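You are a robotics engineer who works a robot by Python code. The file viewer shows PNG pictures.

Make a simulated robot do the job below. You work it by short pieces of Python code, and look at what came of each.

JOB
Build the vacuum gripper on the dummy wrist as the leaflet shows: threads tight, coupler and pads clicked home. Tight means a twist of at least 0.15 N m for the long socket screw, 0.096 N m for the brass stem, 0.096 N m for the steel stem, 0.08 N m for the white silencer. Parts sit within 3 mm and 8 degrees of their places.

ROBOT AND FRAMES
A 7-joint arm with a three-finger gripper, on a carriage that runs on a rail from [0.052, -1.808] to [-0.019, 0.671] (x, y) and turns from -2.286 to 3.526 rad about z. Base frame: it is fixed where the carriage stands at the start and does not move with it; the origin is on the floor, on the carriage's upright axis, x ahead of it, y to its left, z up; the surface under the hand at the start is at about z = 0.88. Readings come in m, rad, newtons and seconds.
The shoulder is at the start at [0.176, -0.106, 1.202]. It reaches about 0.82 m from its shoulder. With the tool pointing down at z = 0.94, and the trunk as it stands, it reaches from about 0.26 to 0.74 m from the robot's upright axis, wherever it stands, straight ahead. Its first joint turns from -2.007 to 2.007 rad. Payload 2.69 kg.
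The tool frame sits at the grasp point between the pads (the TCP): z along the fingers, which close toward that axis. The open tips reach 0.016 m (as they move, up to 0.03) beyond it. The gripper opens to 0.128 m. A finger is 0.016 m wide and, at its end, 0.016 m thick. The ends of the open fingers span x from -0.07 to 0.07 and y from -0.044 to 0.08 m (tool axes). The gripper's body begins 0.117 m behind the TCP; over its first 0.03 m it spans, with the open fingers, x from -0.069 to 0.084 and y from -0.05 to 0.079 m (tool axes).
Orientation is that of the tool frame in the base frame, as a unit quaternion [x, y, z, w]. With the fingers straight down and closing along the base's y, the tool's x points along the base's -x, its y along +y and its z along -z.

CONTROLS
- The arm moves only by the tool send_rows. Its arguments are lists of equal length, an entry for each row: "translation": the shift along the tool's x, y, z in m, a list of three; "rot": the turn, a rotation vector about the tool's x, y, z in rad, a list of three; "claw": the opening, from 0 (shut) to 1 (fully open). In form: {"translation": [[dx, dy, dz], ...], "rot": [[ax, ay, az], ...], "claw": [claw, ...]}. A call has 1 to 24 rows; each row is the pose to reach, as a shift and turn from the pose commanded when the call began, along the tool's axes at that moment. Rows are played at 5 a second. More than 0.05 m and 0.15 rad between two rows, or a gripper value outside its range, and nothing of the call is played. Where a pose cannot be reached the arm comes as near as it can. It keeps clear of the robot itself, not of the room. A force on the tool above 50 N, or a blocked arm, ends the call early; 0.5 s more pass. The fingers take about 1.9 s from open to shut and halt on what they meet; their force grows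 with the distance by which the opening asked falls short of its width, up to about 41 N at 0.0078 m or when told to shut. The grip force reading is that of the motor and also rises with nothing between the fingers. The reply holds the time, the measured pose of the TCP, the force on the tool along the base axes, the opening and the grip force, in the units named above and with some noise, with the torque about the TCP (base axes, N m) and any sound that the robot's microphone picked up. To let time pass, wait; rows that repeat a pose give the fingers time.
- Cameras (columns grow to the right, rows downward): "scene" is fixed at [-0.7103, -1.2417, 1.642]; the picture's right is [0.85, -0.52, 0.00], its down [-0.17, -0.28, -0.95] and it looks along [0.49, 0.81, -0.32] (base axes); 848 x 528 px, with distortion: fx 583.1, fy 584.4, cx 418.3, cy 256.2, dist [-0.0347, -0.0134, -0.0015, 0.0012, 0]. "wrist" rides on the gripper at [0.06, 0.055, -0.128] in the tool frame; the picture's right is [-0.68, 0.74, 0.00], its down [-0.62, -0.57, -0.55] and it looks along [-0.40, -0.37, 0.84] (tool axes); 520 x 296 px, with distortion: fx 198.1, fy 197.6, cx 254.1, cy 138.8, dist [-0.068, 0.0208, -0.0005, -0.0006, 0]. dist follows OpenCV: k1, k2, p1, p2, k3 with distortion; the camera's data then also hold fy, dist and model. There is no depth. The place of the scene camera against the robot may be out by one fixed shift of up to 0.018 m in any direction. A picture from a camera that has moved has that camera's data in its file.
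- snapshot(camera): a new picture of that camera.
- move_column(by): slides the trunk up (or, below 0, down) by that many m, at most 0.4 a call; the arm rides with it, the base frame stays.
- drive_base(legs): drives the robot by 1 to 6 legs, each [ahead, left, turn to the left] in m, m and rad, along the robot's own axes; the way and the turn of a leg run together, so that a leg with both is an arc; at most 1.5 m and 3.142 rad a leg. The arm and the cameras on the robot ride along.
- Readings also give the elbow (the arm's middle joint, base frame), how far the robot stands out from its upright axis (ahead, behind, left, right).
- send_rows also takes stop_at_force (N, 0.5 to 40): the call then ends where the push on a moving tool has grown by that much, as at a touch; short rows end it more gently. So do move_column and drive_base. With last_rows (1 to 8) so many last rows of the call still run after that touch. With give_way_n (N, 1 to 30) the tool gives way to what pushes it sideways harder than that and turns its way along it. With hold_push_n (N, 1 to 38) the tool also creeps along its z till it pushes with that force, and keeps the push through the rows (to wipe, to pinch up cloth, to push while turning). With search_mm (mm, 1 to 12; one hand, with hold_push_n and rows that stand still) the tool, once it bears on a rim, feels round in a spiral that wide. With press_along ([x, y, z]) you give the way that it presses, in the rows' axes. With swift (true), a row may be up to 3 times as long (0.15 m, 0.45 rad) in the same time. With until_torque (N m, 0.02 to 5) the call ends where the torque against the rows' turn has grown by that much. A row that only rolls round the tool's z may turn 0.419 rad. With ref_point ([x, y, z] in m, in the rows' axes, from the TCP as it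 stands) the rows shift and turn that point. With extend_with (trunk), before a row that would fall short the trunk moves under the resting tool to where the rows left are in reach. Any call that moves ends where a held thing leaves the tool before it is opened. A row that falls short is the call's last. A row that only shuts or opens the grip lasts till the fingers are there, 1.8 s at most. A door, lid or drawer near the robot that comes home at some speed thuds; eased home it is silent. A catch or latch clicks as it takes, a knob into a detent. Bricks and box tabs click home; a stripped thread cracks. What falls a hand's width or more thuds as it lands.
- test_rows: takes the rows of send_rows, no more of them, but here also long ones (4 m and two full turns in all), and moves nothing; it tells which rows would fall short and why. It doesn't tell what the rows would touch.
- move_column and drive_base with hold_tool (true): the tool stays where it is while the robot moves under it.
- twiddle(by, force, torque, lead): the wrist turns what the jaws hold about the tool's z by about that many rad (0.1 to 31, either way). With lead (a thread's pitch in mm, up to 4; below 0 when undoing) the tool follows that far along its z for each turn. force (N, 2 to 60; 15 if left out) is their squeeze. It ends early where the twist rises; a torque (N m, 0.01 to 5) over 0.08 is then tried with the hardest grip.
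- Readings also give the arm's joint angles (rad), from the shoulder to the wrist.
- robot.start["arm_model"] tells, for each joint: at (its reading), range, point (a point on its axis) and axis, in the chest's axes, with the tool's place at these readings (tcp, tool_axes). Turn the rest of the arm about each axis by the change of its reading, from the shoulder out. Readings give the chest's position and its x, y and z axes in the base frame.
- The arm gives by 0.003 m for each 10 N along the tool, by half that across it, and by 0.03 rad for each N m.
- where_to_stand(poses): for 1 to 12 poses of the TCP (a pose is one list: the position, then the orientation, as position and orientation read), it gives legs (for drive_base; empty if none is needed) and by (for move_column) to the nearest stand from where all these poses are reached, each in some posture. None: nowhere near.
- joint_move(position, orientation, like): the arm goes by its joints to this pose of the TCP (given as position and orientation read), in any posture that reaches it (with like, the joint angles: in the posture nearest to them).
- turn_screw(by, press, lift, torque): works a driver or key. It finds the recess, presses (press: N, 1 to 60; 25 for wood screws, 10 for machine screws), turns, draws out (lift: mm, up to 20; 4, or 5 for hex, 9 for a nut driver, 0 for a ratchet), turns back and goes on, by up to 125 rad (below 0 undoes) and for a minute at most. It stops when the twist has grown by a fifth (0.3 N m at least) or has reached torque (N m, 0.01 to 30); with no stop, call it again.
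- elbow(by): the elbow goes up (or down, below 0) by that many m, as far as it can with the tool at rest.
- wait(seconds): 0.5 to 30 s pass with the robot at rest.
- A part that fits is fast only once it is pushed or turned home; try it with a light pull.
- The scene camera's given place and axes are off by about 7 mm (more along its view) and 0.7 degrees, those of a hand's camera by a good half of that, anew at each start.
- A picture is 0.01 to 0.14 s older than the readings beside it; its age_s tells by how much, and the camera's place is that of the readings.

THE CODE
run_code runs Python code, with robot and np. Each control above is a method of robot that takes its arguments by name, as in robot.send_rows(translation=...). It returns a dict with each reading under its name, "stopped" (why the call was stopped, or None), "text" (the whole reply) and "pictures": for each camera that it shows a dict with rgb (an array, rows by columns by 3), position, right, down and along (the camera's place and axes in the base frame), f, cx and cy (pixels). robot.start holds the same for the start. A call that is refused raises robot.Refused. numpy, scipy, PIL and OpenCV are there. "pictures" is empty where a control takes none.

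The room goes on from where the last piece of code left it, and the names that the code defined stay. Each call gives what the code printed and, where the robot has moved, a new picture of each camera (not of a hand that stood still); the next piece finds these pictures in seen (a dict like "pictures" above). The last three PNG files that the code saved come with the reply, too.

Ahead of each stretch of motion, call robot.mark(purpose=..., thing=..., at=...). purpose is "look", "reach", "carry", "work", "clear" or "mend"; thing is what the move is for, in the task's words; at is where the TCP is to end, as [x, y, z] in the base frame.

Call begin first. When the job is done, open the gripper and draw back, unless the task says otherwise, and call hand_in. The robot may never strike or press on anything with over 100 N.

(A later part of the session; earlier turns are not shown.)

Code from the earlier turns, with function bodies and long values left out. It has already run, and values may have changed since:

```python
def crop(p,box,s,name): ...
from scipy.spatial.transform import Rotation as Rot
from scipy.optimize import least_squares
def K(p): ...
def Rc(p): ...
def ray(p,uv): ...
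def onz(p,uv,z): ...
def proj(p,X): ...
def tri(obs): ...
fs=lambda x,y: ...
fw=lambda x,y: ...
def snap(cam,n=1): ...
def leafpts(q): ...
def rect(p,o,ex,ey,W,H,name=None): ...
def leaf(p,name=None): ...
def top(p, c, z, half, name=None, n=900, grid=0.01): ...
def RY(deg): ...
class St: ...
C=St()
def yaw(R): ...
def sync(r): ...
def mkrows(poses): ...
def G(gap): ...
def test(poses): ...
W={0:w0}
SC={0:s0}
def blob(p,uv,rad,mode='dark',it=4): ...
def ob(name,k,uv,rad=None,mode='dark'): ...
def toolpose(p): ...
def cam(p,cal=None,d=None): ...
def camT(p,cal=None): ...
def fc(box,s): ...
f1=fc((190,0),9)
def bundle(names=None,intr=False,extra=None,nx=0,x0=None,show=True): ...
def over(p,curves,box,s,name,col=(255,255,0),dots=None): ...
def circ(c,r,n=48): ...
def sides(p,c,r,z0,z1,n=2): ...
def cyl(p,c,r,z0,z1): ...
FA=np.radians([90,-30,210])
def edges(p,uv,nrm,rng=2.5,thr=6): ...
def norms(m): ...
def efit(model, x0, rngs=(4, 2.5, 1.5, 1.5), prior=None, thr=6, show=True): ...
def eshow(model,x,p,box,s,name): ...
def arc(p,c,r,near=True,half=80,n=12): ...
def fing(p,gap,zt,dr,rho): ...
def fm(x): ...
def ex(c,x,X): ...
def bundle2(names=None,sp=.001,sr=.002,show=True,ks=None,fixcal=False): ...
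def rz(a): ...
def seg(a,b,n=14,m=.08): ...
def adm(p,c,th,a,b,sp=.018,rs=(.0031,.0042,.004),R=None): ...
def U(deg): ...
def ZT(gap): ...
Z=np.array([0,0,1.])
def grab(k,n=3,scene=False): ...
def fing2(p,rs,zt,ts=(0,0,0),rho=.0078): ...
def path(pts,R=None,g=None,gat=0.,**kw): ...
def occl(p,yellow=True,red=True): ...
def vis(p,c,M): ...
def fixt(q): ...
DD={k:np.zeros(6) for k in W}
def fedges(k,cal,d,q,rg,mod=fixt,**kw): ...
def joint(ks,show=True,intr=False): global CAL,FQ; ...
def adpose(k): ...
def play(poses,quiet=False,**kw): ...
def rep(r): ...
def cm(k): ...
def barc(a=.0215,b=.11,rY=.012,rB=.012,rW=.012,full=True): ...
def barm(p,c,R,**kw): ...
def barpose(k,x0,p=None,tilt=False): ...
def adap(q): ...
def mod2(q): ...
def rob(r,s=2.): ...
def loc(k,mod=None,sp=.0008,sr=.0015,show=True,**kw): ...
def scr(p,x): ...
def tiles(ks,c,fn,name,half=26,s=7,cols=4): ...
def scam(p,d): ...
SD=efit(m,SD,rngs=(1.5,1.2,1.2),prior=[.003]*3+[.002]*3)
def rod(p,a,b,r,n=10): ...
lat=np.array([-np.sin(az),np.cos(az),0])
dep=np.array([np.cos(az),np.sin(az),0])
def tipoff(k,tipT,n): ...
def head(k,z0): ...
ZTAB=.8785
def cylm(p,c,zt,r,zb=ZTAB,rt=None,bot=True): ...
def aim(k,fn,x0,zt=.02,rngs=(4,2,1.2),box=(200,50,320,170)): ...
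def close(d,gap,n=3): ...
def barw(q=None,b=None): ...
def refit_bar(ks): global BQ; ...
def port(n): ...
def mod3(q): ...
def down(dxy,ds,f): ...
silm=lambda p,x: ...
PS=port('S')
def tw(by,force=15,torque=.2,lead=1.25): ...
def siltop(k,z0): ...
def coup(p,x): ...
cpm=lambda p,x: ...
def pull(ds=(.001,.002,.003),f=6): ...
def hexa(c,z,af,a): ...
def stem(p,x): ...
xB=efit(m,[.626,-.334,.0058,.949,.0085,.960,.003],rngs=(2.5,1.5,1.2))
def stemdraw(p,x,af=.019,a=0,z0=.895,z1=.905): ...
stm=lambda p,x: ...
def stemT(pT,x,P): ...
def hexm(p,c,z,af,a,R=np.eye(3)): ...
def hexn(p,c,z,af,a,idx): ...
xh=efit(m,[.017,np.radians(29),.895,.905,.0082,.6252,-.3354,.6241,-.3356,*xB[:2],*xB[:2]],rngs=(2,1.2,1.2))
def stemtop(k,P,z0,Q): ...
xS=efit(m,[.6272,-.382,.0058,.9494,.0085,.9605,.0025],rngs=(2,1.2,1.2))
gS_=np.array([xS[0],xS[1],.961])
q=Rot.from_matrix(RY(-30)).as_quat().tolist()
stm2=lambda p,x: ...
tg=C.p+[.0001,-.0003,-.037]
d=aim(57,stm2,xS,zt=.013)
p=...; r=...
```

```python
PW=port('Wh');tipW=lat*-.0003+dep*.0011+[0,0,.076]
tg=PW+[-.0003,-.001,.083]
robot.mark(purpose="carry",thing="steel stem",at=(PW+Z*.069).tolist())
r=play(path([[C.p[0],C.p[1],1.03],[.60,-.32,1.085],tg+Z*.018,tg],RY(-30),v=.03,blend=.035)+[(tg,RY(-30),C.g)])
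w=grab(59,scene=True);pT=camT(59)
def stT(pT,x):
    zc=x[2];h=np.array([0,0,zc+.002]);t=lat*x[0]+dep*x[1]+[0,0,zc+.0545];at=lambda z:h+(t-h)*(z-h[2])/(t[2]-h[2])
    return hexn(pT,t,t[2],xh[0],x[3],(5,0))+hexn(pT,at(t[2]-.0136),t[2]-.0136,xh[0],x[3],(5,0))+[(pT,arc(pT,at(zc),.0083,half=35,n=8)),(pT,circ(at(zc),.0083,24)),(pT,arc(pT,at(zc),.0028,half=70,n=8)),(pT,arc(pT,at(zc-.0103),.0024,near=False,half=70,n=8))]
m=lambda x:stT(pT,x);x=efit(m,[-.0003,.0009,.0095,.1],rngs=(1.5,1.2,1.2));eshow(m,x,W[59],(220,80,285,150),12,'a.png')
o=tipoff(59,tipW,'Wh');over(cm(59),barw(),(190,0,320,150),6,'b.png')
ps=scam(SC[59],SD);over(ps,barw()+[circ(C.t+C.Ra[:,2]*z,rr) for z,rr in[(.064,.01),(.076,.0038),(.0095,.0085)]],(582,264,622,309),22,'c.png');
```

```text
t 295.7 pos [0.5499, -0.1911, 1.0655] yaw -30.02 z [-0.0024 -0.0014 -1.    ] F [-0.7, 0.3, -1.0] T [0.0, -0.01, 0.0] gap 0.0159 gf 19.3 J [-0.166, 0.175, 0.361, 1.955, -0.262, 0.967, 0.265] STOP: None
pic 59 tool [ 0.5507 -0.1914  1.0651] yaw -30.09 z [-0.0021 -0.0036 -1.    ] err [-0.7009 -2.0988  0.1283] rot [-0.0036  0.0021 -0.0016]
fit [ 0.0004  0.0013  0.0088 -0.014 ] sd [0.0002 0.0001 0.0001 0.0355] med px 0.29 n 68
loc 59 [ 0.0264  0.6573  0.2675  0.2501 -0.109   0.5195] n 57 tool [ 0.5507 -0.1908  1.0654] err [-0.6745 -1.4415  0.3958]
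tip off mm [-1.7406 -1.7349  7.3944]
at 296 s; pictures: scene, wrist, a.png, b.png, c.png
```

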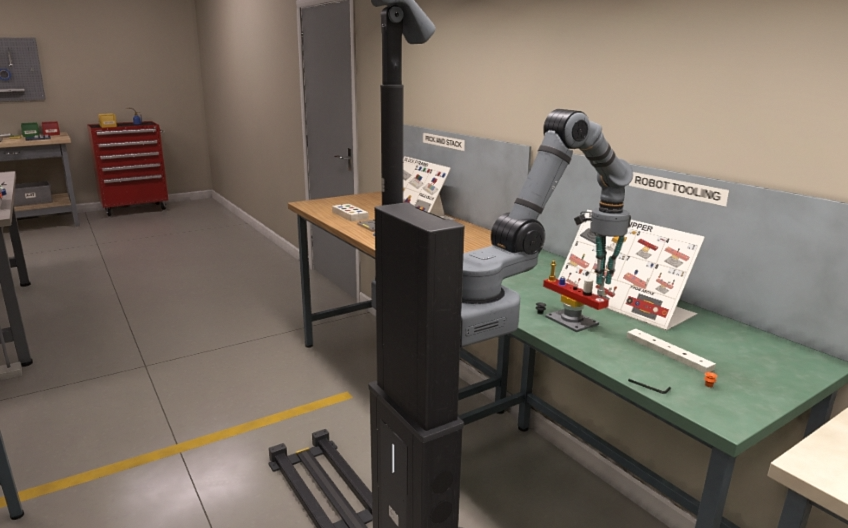

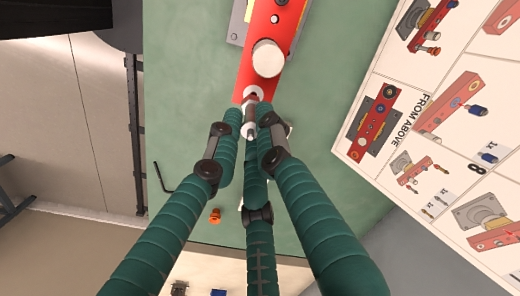

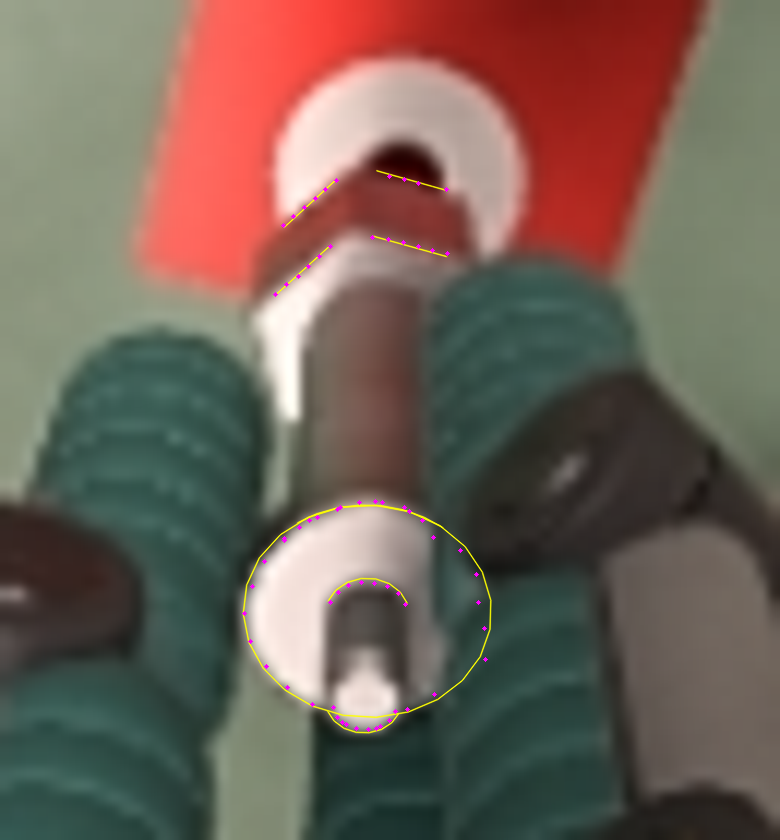

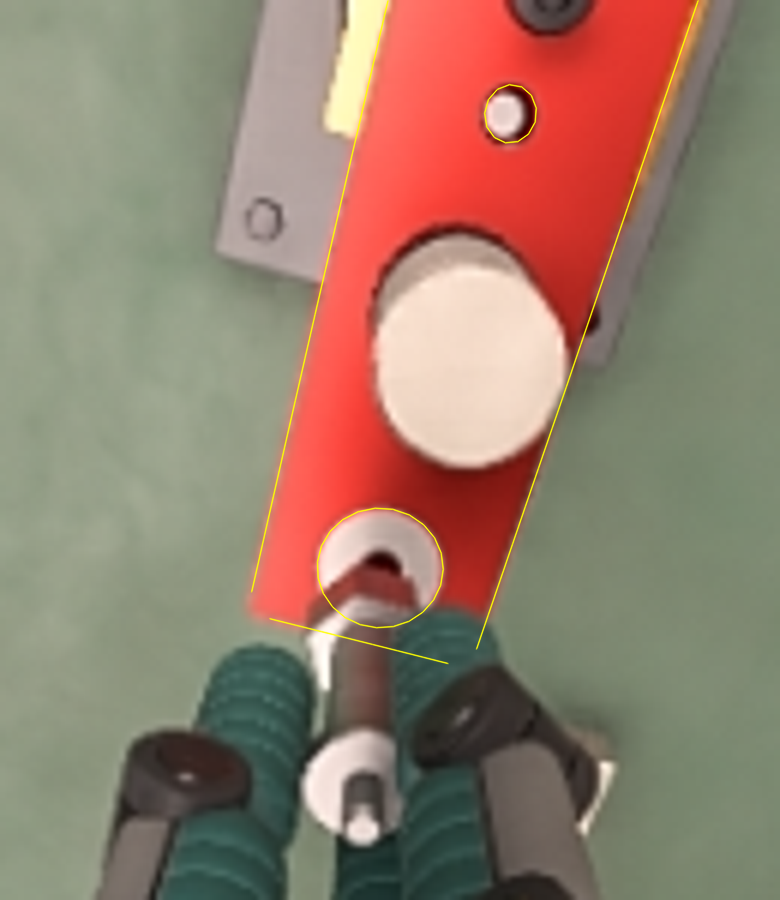

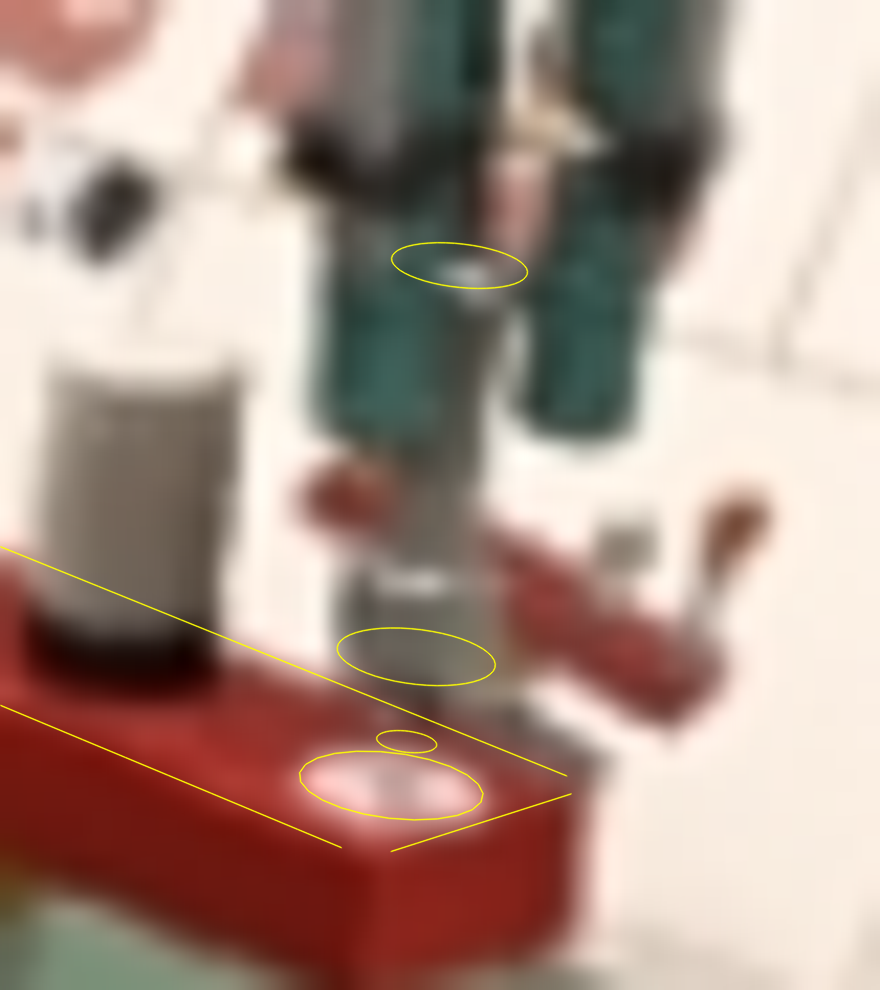

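```python
tipW=lat*.0001+dep*.0012+[0,0,.0755];o=tipoff(59,tipW,'Wh')
tg=C.p-np.r_[o[:2]*.8,.005]
r=play(path(tg,v=.005)+[(tg,C.R,C.g)])
w=grab(60);o=tipoff(60,tipW,'Wh')
r=down(-o*.8,[.001,.002,.0035,.005,.007,.009,.011,.013,.0145,.016],5)
w=grab(61,scene=True);o=tipoff(61,tipW,'Wh');crop(w,(220,80,285,150),10,'a.png');crop(SC[61],(565,250,635,320),10,'b.png')
```

```text
loc 59 [ 0.0264  0.6573  0.2675  0.2501 -0.109   0.5195] n 57 tool [ 0.5507 -0.1908  1.0654] err [-0.6745 -1.4415  0.3958]
tip off mm [-1.3879 -1.5181  7.8929]
t 296.4 pos [0.5531, -0.1873, 1.0602] yaw -29.91 z [-0.0049 -0.0028 -1.    ] F [0.2, -0.5, 0.3] T [-0.05, 0.01, -0.01] gap 0.0159 gf 19.1 J [-0.169, 0.175, 0.38, 1.95, -0.258, 0.951, 0.276] STOP: None
pic 60 tool [ 0.5526 -0.1898  1.0605] yaw -30.05 z [-0.0043 -0.0031 -1.    ] err [ 0.1679 -1.734   0.5385] rot [-0.0031  0.0043 -0.0008]
loc 60 [ 0.8496  1.4516 -0.7025  0.6505 -0.3057  0.2078] n 51 tool [ 0.5535 -0.1884  1.0598] err [ 1.0175 -0.2825 -0.164 ]
tip off mm [1.2613 0.9207 2.3349]
t 298.7 pos [0.551, -0.1887, 1.0503] yaw -29.91 z [-0.003  -0.0033 -1.    ] F [0.1, 1.9, 0.0] T [0.06, -0.06, 0.02] gap 0.0159 gf 19.6 J [-0.173, 0.18, 0.396, 1.974, -0.239, 0.901, 0.284] STOP: stopped in row 9: the force on the tool changed by as much as was asked; the commanded pose now lies on the row's line, as far along as the tool got
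pic 61 tool [ 0.5519 -0.1884  1.0506] yaw -29.99 z [-0.0005 -0.0018 -1.    ] err [0.4476 0.493  0.3301] rot [-0.0018  0.0005  0.0002]
loc 61 [-0.3234  0.6149  0.3373  0.2319  0.0038  0.5713] n 50 tool [ 0.5516 -0.1877  1.051 ] err [0.1242 1.1079 0.6674]
tip off mm [-0.3766  1.64   -6.5343]
at 299 s; pictures: scene, wrist, a.png, b.png
```

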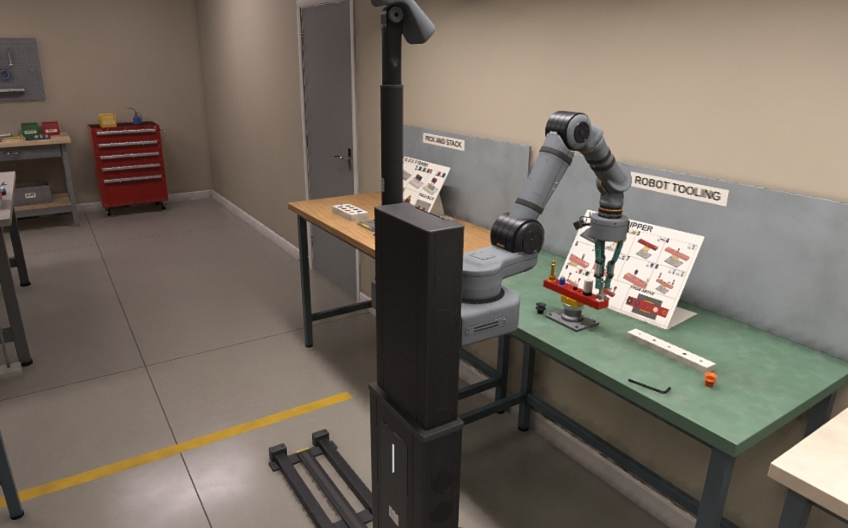

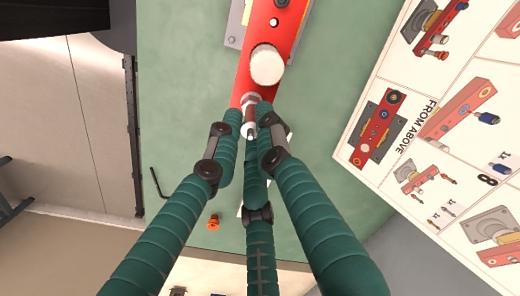

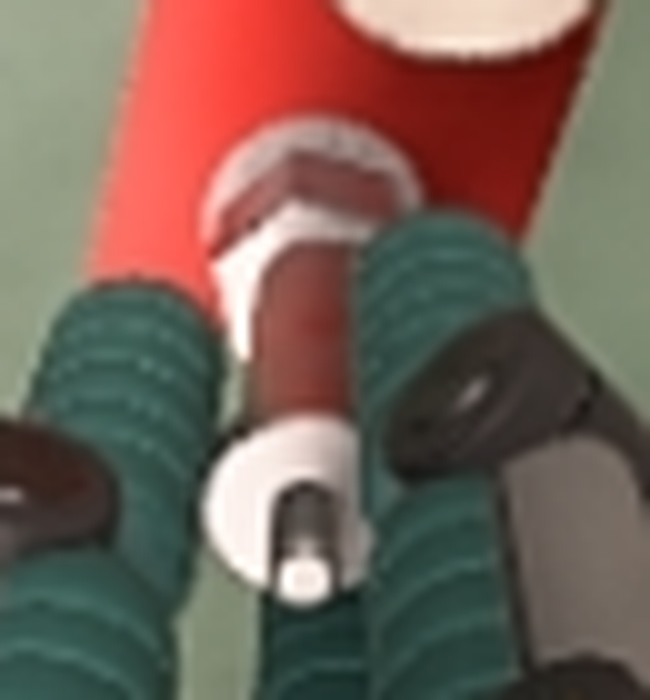

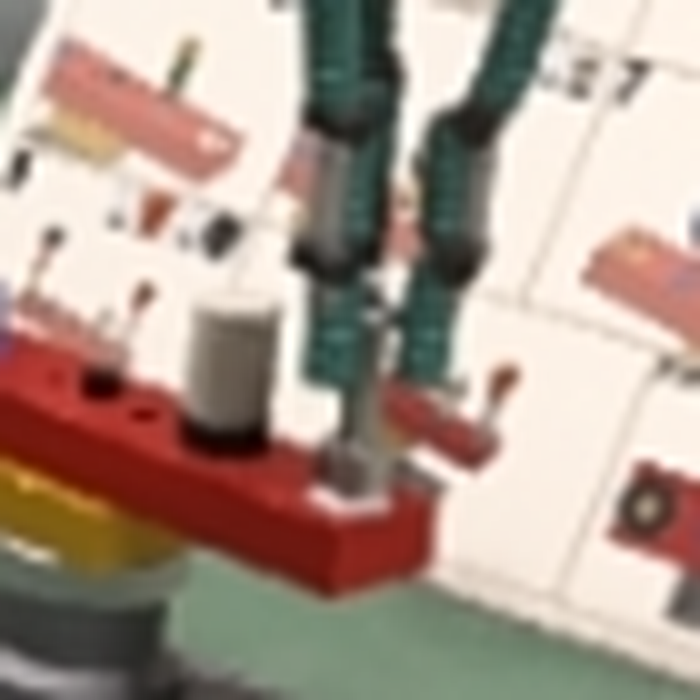

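```python
robot.mark(purpose="work",thing="steel stem",at=(PW+Z*.0645).tolist())
xS[6]=.0024;xS[5]=xS[3]+.0103
h=stemtop(61,PW,1.0415,xS)
r=tw(31,15,.15,1.0)
w=grab(62,scene=True);h=stemtop(62,PW,1.037,xS);crop(SC[62],(565,250,635,320),10,'b.png')
```

```text
loc 61 [-0.3234  0.6149  0.3373  0.2319  0.0038  0.5713] n 50 tool [ 0.5516 -0.1877  1.051 ] err [0.1242 1.1079 0.6674]
fit [ 1.0408  0.     -0.    ] sd [0.0002 0.0001 0.    ] med px 0.26 n 46
collar over bar mm 58.77292418216995 axis off [-0.0802  0.5666 56.9674]
t 358.6 pos [0.5513, -0.1881, 1.0466] yaw -19.00 z [-0.0033 -0.0197 -0.9998] F [0.2, 0.2, 1.2] T [0.03, -0.03, -0.02] gap 0.025 gf 0.1 J [-0.162, 0.148, 0.408, 1.983, -0.26, 0.88, 0.14] STOP: the twist at the wrist rose to the torque asked for
    {'mean force': [-0.21, -0.2, 0.07], 'fingers rolled': 24.923, 'strokes': 11}
pic 62 tool [ 0.5514 -0.1889  1.0449] yaw -19.00 z [-0.0033 -0.0199 -0.9998] err [ 0.0991 -0.7729 -1.6796] rot [-0.0002  0.     -0.0001]
loc 62 [ 1.052   0.8697 -1.0985 -0.1709 -0.1908 -0.1764] n 51 tool [ 0.5525 -0.188   1.0438] err [ 1.1511  0.0968 -2.778 ]
fit [ 1.0353  0.0008 -0.    ] sd [0.0002 0.0001 0.    ] med px 0.3 n 53
collar over bar mm 53.33677935849246 axis off [ 0.7448  0.0862 49.8245]
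at 359 s; pictures: scene, wrist, a.png, b.png
```

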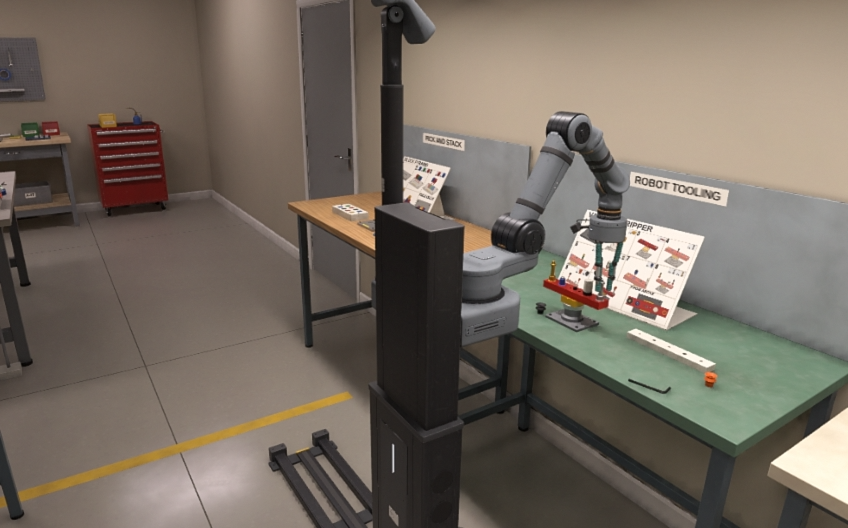

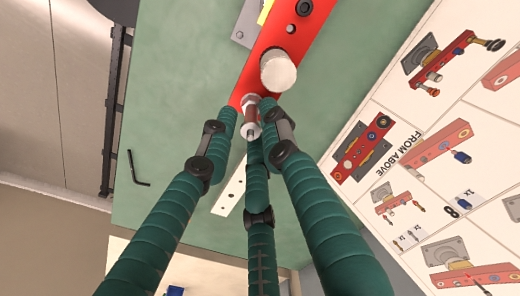

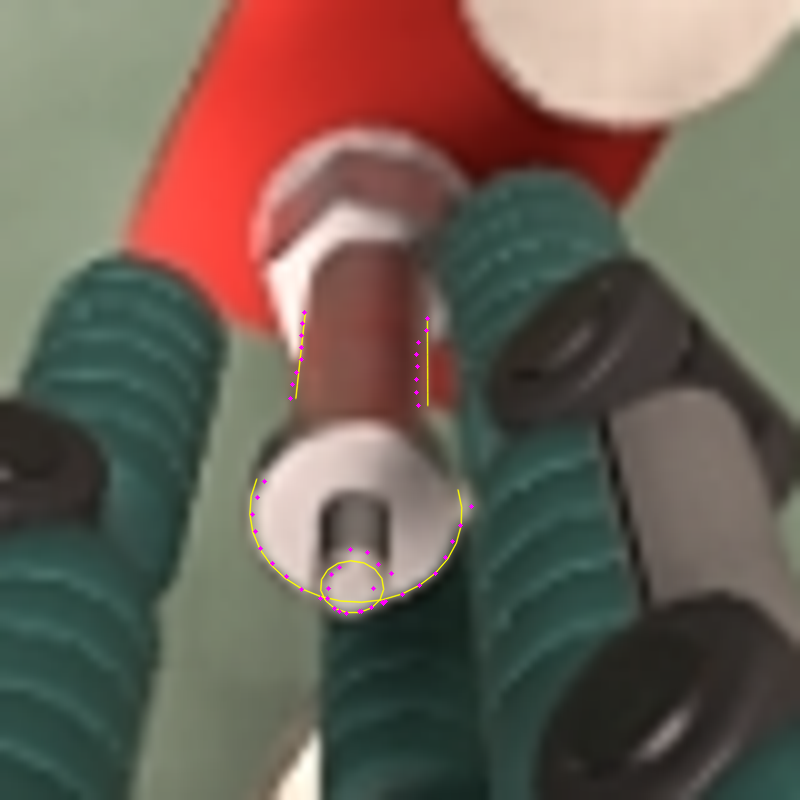

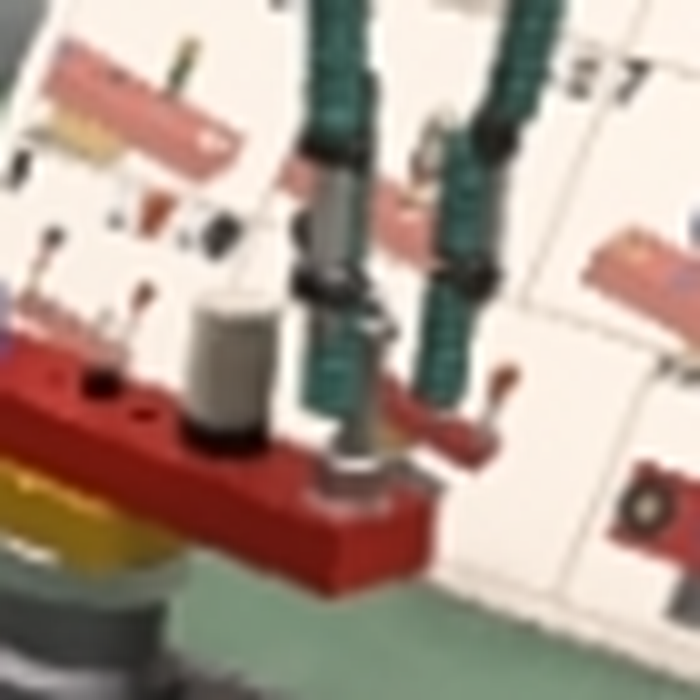

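```python
def padm(p,x,full=True):
    c=np.array(x[:2]);zt,rt,zb,rb,rn=x[2:7];o=[circ([*c,zt],rt,30)]
    v=p['position']-np.r_[c,zt];sl=np.hypot(v[0],v[1])/v[2]
    if sl>.3:o.append(arc(p,np.r_[c,zb],rb,half=70))
    if sl>.6:o.append(arc(p,np.r_[c,ZTAB],rn,half=70,n=8))
    return [(p,q) for q in o]
def paddraw(p,x): return [circ(x[:3],x[3]),circ([x[0],x[1],x[4]],x[5]),circ([x[0],x[1],ZTAB],x[6])]
DD[14]=np.zeros(6)
ks=(1,9,12,13,14,44,51,54);m=lambda x:sum([padm(cm(k),x) for k in ks],[])
q,_=tri([(cm(1),f1(1045,222)),(cm(13),fw(308,374)),(cm(51),(224,69))]);print(q)
xK=efit(m,[*q,.016,q[2]-.012,.0155,.009],rngs=(3,2,1.2));tiles(ks,[xK[0],xK[1],.897],lambda p:paddraw(p,xK),'a.png',half=30,s=6)
ks=(0,9,12,16,18,33,35,55)
q,_=tri([(cm(0),fw(737,496)),(cm(33),(231,227)),(cm(12),(25,218))]);print(q)
xO=efit(m,[*q,.0125,q[2]-.011,.012,.008],rngs=(3,2,1.2));tiles(ks,[xO[0],xO[1],.897],lambda p:paddraw(p,xO),'b.png',half=22,s=8)
pT=camT(1)
for a,b in[((1054,193),(379,345)),((1213,275),(213,470))]:
    f=least_squares(lambda x:np.r_[proj(pT,[x[0]*np.cos(FA[0]),x[0]*np.sin(FA[0]),x[1]])[0]-fw(*a),proj(pT,[x[0]*np.cos(FA[1]),x[0]*np.sin(FA[1]),x[1]])[0]-fw(*b)],[.08,-.03]);print(f.x-[.072,.016],f.fun)
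```

```text
[ 0.5048 -0.0004  0.9057]
Traceback (most recent call last):
  File "code75", line 12, in <module>
    xK=efit(m,[*q,.016,q[2]-.012,.0155,.009],rngs=(3,2,1.2));tiles(ks,[xK[0],xK[1],.897],lambda p:paddraw(p,xK),'a.png',half=30,s=6)
  File "code10", line 27, in efit
    f=least_squares(res,x,loss='cauchy',f_scale=1.5 if rg<2 else 3,x_scale='jac',diff_step=None);x=f.x
  File "code10", line 24, in res
    o=[((proj(p,c)-e)*n).sum(1)[ok]/.3 for (p,c),(e,n,ok) in zip(model(x),E)]
         ~~~~~~~~~^~
ValueError: operands could not be broadcast together with shapes (12,2) (30,2)
at 359 s; pictures: none, as the robot has not moved
```

```python
def padm(p,x,ref):
    c=np.array(x[:2]);zt,rt,zb,rb,rn=x[2:7];o=[circ([*c,zt],rt,30)]
    v=p['position']-ref[:3];sl=np.hypot(v[0],v[1])/v[2]
    if sl>.3:o.append(arc(p,np.r_[c,zb],rb,half=70))
    if sl>.7:o.append(arc(p,np.r_[c,ZTAB],rn,half=70,n=8))
    return [(p,q) for q in o]
ks=(1,9,12,13,14,44,51,54);m=lambda x:sum([padm(cm(k),x,q) for k in ks],[])
xK=efit(m,[*q,.016,q[2]-.012,.0155,.009],rngs=(3,2,1.2));tiles(ks,[xK[0],xK[1],.897],lambda p:paddraw(p,xK),'a.png',half=30,s=6)
ks=(0,9,12,16,18,33,35,55)
q,_=tri([(cm(0),fw(737,496)),(cm(33),(231,227)),(cm(12),(25,218))]);print(q)
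xO=efit(m,[*q,.0125,q[2]-.011,.012,.008],rngs=(3,2,1.2));tiles(ks,[xO[0],xO[1],.897],lambda p:paddraw(p,xO),'b.png',half=22,s=8)
pT=camT(1)
for a,b in[((1054,193),(379,345)),((1213,275),(213,470))]:
    f=least_squares(lambda x:np.r_[proj(pT,[x[0]*np.cos(FA[0]),x[0]*np.sin(FA[0]),x[1]])[0]-fw(*a),proj(pT,[x[0]*np.cos(FA[1]),x[0]*np.sin(FA[1]),x[1]])[0]-fw(*b)],[.08,-.03]);print(f.x-[.072,.016],f.fun)
crop(W[14],(20,125,120,200),11,'c.png')
```

```text
fit [ 0.5051 -0.0003  0.9072  0.0171  0.8943  0.0167  0.0097] sd [0.     0.0001 0.0001 0.     0.0002 0.0001 0.0002] med px 0.17 n 237
[ 0.563 -0.546  0.905]
fit [ 0.5637 -0.5474  0.9076  0.0139  0.8946  0.0134  0.0095] sd [0.0001 0.0003 0.0002 0.0001 0.0003 0.0003 0.0003] med px 0.3 n 388
[ 0.0114 -0.027 ] [ 3.9436  0.5054  3.6945 -0.4006]
[ 0.0126 -0.073 ] [ 5.4566 -0.4068  6.4537  0.736 ]
at 359 s; pictures: a.png, b.png, c.png
```

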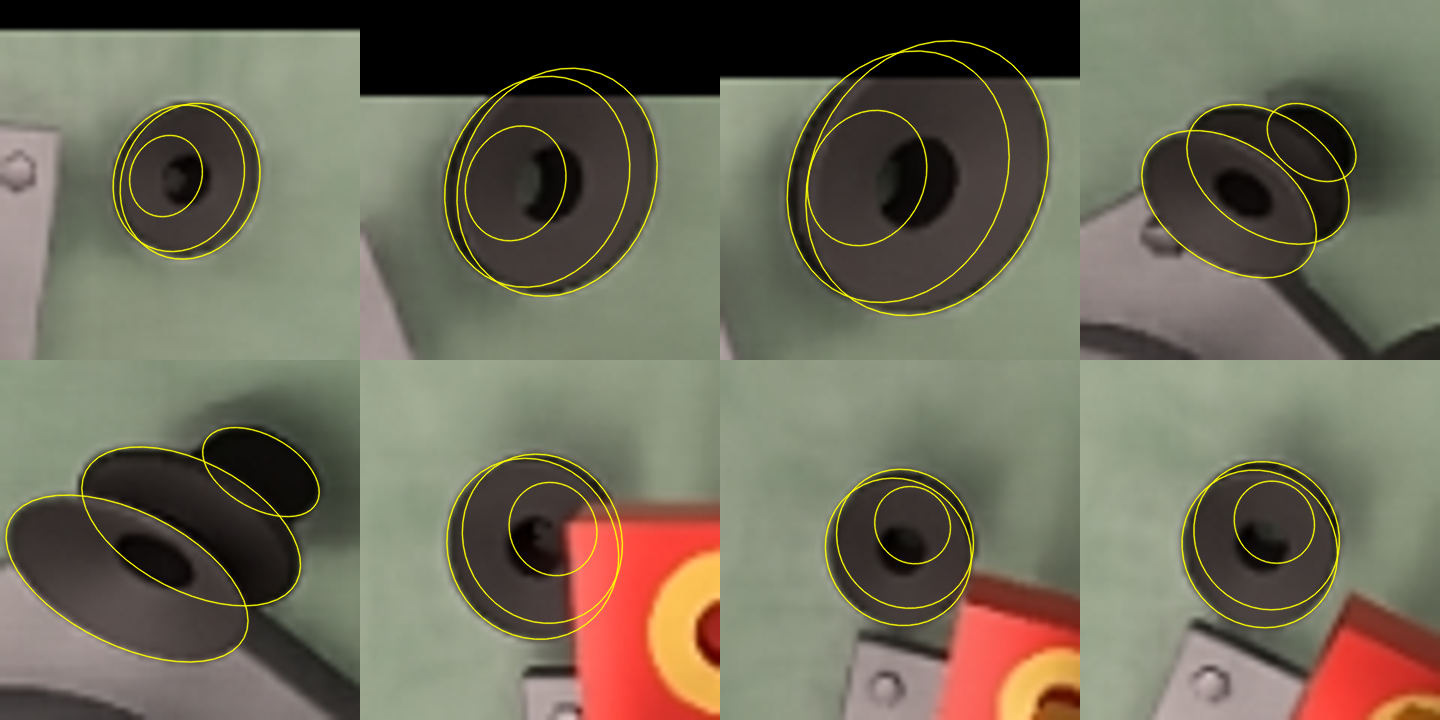

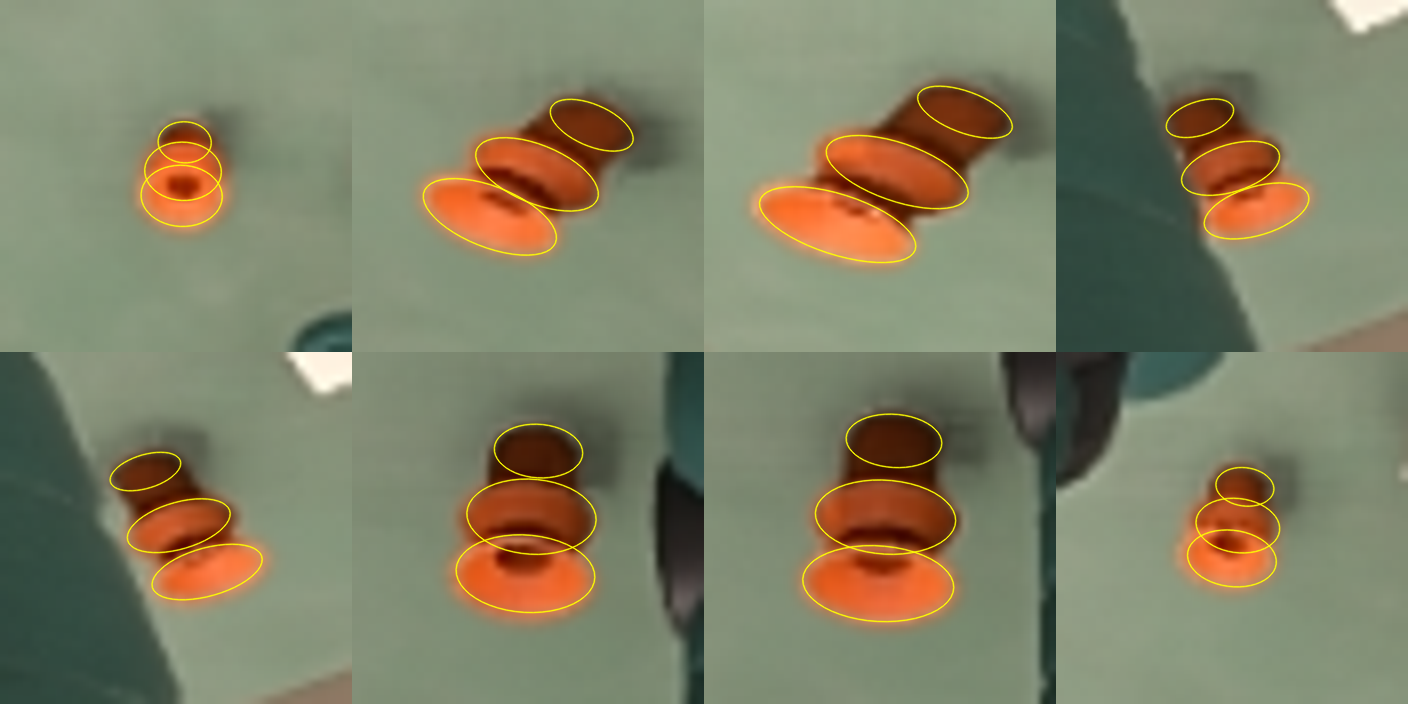

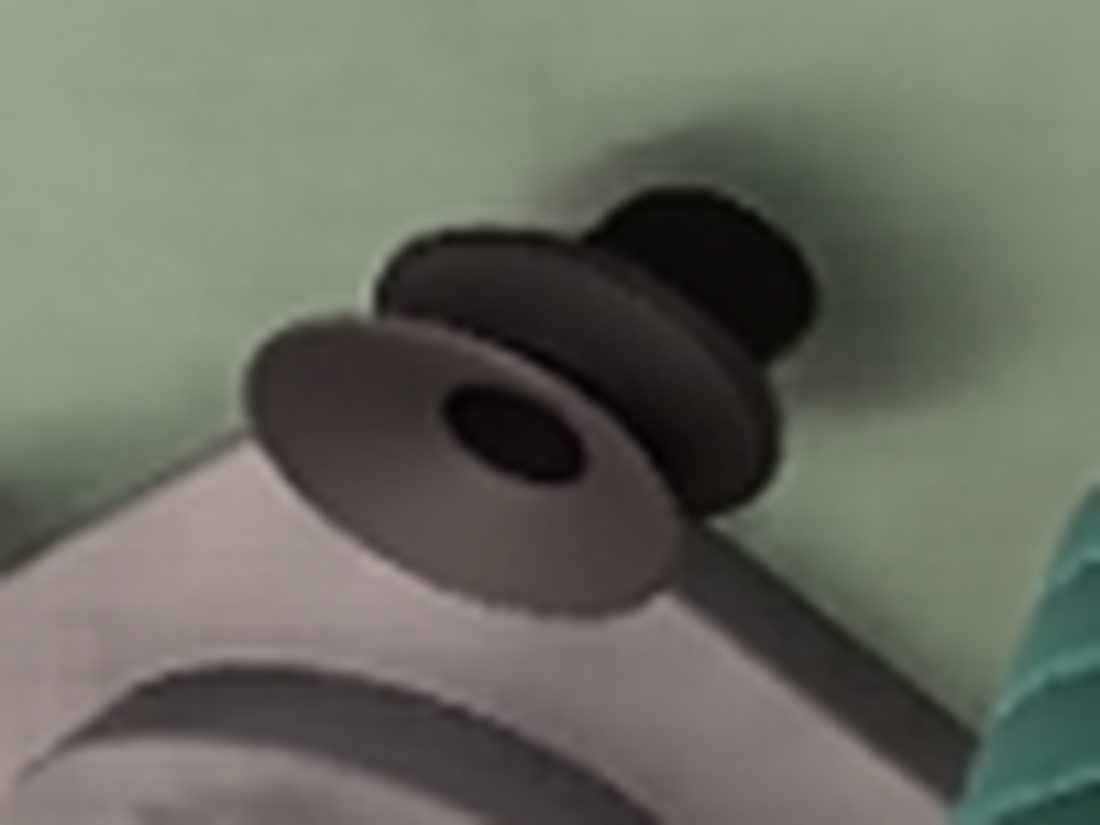

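```python
gO=np.array([xO[0],xO[1],.9155]);tg=gO+[0,.0008,.034]
P=path([C.p+Z*.05,[.56,-.40,1.07],tg+Z*.04,tg],RY(-30),G(.044),gat=.25,v=.04,rr=(.1,.7),blend=.025)+[(tg,RY(-30),G(.044))]
t=robot.test_rows(**mkrows(P[-24:]))['text'];print(len(P),t)
if 'every row' in t:
    robot.mark(purpose="reach",thing="orange pad",at=gO.tolist())
    r=play(P);w=grab(63,scene=True)
    pom=lambda p,x:padm(p,np.r_[x,xO[2:]],xO)
    d=aim(63,pom,xO,zt=.045)
```

```text
17 every row is in reach
t 362.1 pos [0.5646, -0.5461, 0.9477] yaw -29.66 z [-0.0019  0.0005 -1.    ] F [0.3, -0.6, 0.0] T [0.05, 0.0, 0.0] gap 0.0437 gf 0.0 J [0.407, 0.246, 0.942, 1.389, -0.253, 0.949, -0.38] STOP: None
pic 63 tool [ 0.5653 -0.5462  0.9469] yaw -29.78 z [-0.0034  0.0028 -1.    ] err [ 1.6598  0.4501 -2.6008] rot [0.0028 0.0034 0.0039]
fit [ 0.5632 -0.5473] sd [0.0001 0.0001] med px 0.33 n 35
need mm [-2.0108 -1.2007]
at 362 s; pictures: scene, wrist, a.png
```

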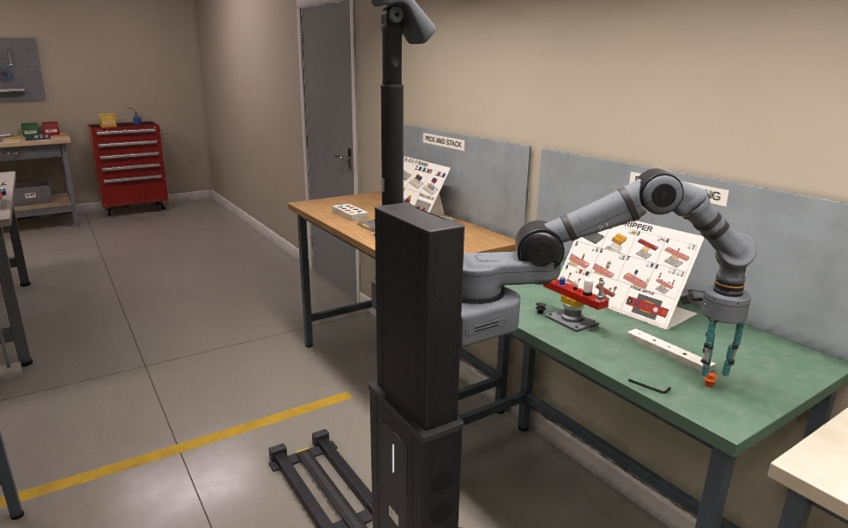

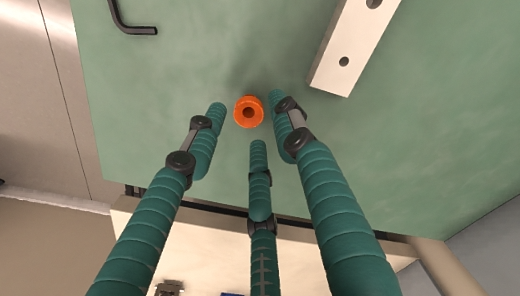

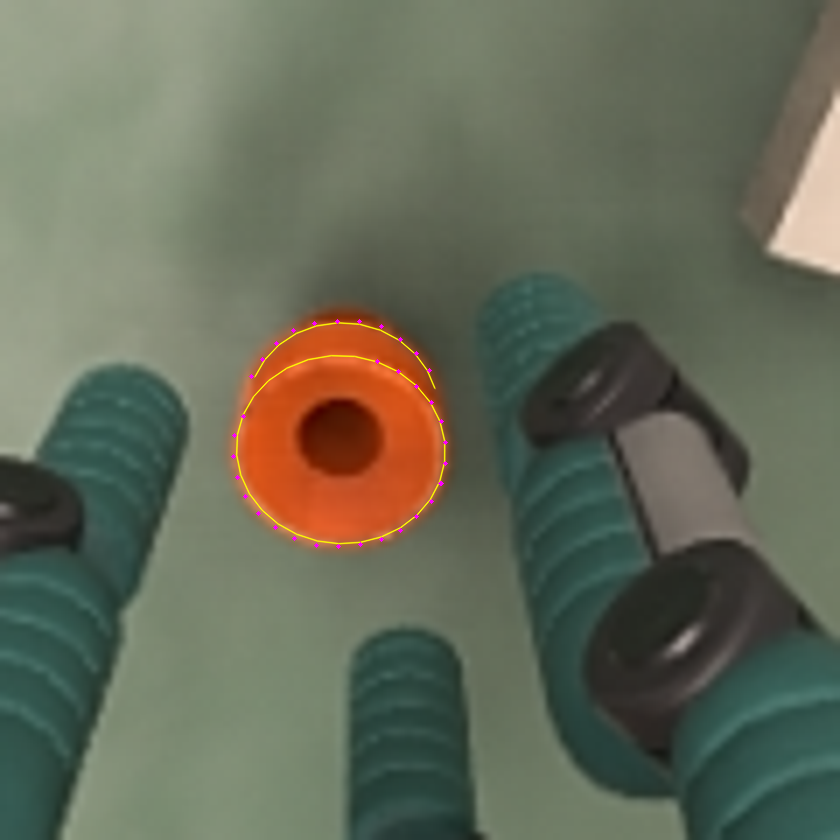

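```python
tg=C.p+d*.65-Z*.033
r=play(path(tg,v=.012)+[(tg,C.R,C.g)])
w=grab(64);d=aim(64,pom,xO,zt=.015)
p=cam(64);m=lambda x:[(p,circ([x[0],x[1],xO[2]],x[2],30)),(p,arc(p,np.array([x[0],x[1],xO[4]]),x[3],half=70)),(p,circ([x[0],x[1],x[4]],x[5],20))]
xo=efit(m,[*(C.t+d)[:2],.0142,.0136,.902,.0058],rngs=(2,1.2));eshow(m,xo,W[64],(215,90,285,160),11,'a.png')
if np.linalg.norm(d)<.003:
    r=close(d*.7,.0225)
    w=grab(65);pT=camT(65)
    def padT(pT,x,g):
        a=np.array([x[3],x[4],1.]);a/=np.linalg.norm(a);R=Rot.align_vectors([a],[[0,0,1]])[0].as_matrix();c=np.array(x[:3])
        return [(pT,c+circ([0,0,0],g[0],30)@R.T),(pT,c+circ([0,0,g[2]],g[3],20)@R.T),(pT,c+(arc(pT,np.array([0,0,.013]),g[1],half=60))@R.T)]
    gOo=(xo[2],xo[3],xO[2]-xo[4],xo[5])
    m=lambda x:padT(pT,x,gOo);x=efit(m,[0,0,.008,0,0],rngs=(2,1.2),prior=[.0003,.0003,.003,.02,.02]);eshow(m,x,W[65],(215,90,285,160),11,'b.png')
```

```text
t 363.4 pos [0.5647, -0.5465, 0.9152] yaw -29.66 z [ 0.  0. -1.] F [0.2, -0.5, -0.1] T [-0.04, 0.0, -0.04] gap 0.0437 gf 0.1 J [0.403, 0.257, 1.016, 1.389, -0.227, 0.86, -0.361] STOP: None
pic 64 tool [ 0.5632 -0.5467  0.9132] yaw -29.76 z [-0.0067  0.0012 -1.    ] err [ 0.8712  0.7294 -3.254 ] rot [0.0012 0.0067 0.0041]
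fit [ 0.5621 -0.5465] sd [0.0001 0.0001] med px 0.19 n 41
need mm [-0.9975  0.1661]
fit [ 0.5622 -0.5466  0.014   0.0137  0.9024  0.0058] sd [0.0001 0.0001 0.0001 0.0001 0.0002 0.0001] med px 0.1 n 62
t 364.8 pos [0.5638, -0.5471, 0.9149] yaw -29.66 z [ 0.  0. -1.] F [0.2, 0.5, -1.1] T [-0.01, -0.02, 0.01] gap 0.0272 gf 19.7 J [0.403, 0.257, 1.016, 1.389, -0.227, 0.86, -0.363] STOP: None
    {'mean force': [-0.07, -0.3, 0.01]}
pic 65 tool [ 0.5628 -0.5468  0.915 ] yaw -29.78 z [-0.0033  0.0017 -1.    ] err [ 1.1725  0.4723 -1.5139] rot [0.0017 0.0033 0.0038]
fit [-0.0002 -0.0003  0.006   0.0131  0.0126] sd [0.0002 0.0002 0.0005 0.0112 0.0127] med px 0.15 n 60
at 365 s; pictures: scene, wrist, a.png, b.png
```

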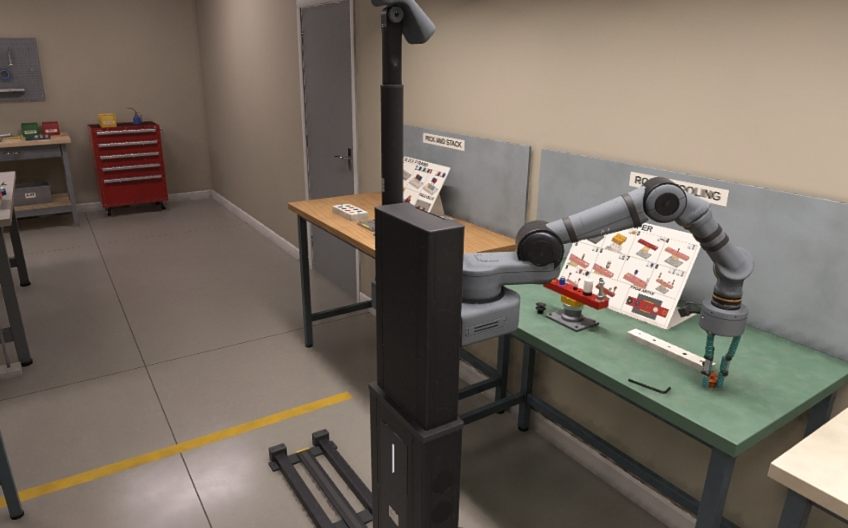

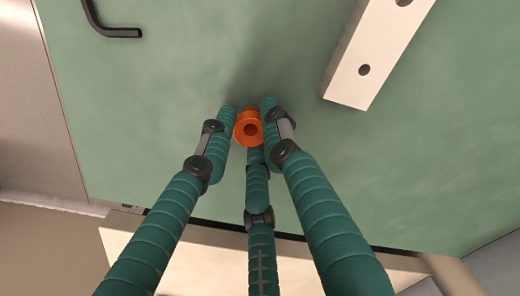

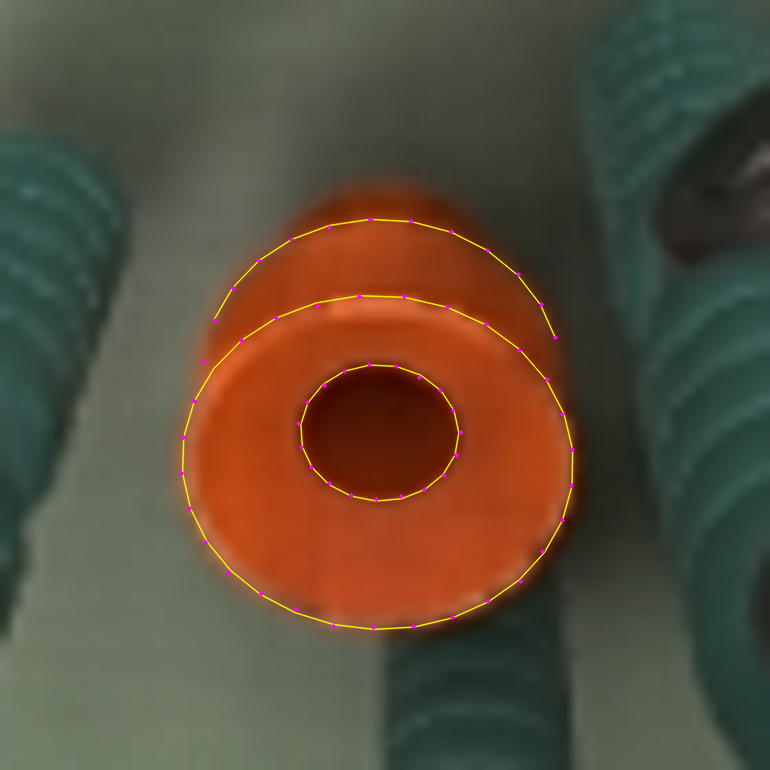

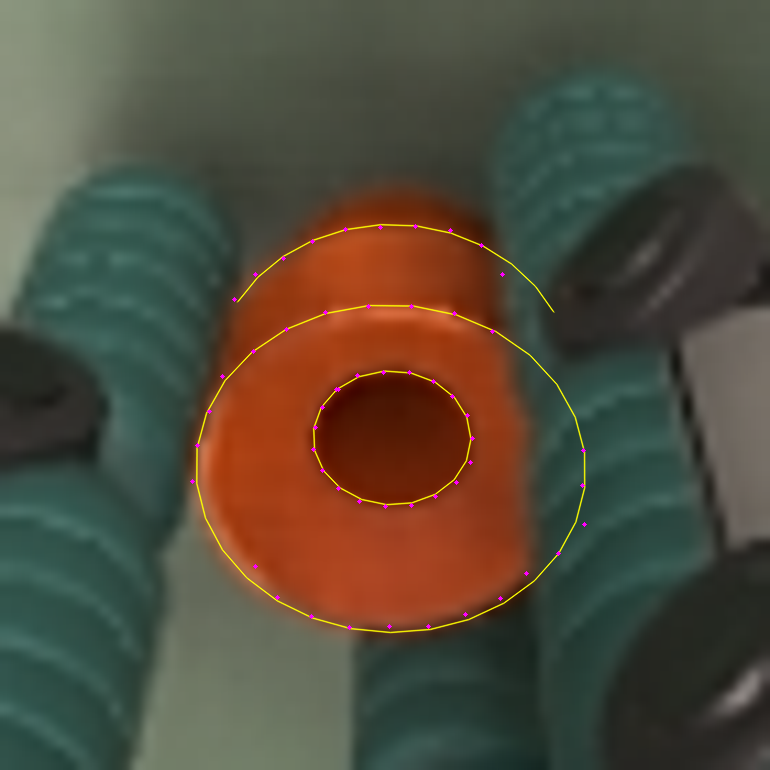

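```python
tipO=np.array([.0001,0,.0355]);tg=PW+[-.0004,.0004,.065+.0355+.009]
robot.mark(purpose="carry",thing="orange pad",at=(PW+Z*.09).tolist())
r=play(path([[C.p[0],C.p[1],1.0],[.555,-.32,1.11],tg+Z*.018,tg],RY(-30),v=.035,blend=.04)+[(tg,RY(-30),C.g)])
w=grab(66,scene=True);o=tipoff(66,tipO,'Wh')
def stemat(p,P,rn): return [circ(P+Z*.0545,.0084),circ(P+Z*.065,rn)]+sides(p,P[:2],.0058,P[2]+.014,P[2]+.05)
over(cm(66),barw()+stemat(cm(66),PW,.0025)+[circ(PS+Z*.045,.0128)],(190,0,320,150),7,'a.png')
ps=scam(SC[66],SD);over(ps,barw()+stemat(ps,PW,.0025)+[circ(C.t+C.Ra[:,2]*z,rr) for z,rr in[(.0355,.0095),(.006,.014)]],(582,256,627,309),18,'b.png');
```

```text
t 368.9 pos [0.5524, -0.1883, 1.0912] yaw -29.66 z [-0.0019  0.0005 -1.    ] F [0.1, 0.3, -0.1] T [0.01, 0.02, 0.0] gap 0.0272 gf 19.7 J [-0.152, 0.148, 0.323, 1.897, -0.29, 1.082, 0.234] STOP: None
pic 66 tool [ 0.552  -0.1879  1.0904] yaw -29.78 z [-0.0012  0.0013 -1.    ] err [ 0.7344  0.0649 -1.1339] rot [0.0013 0.0012 0.0039]
loc 66 [ 0.4502  0.7594 -0.1184  0.2351 -0.2647  0.8834] n 58 tool [ 0.5525 -0.1871  1.0902] err [ 1.1845  0.8243 -1.2523]
tip off mm [ 0.6634  1.3297 72.7479]
at 369 s; pictures: scene, wrist, a.png, b.png
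```

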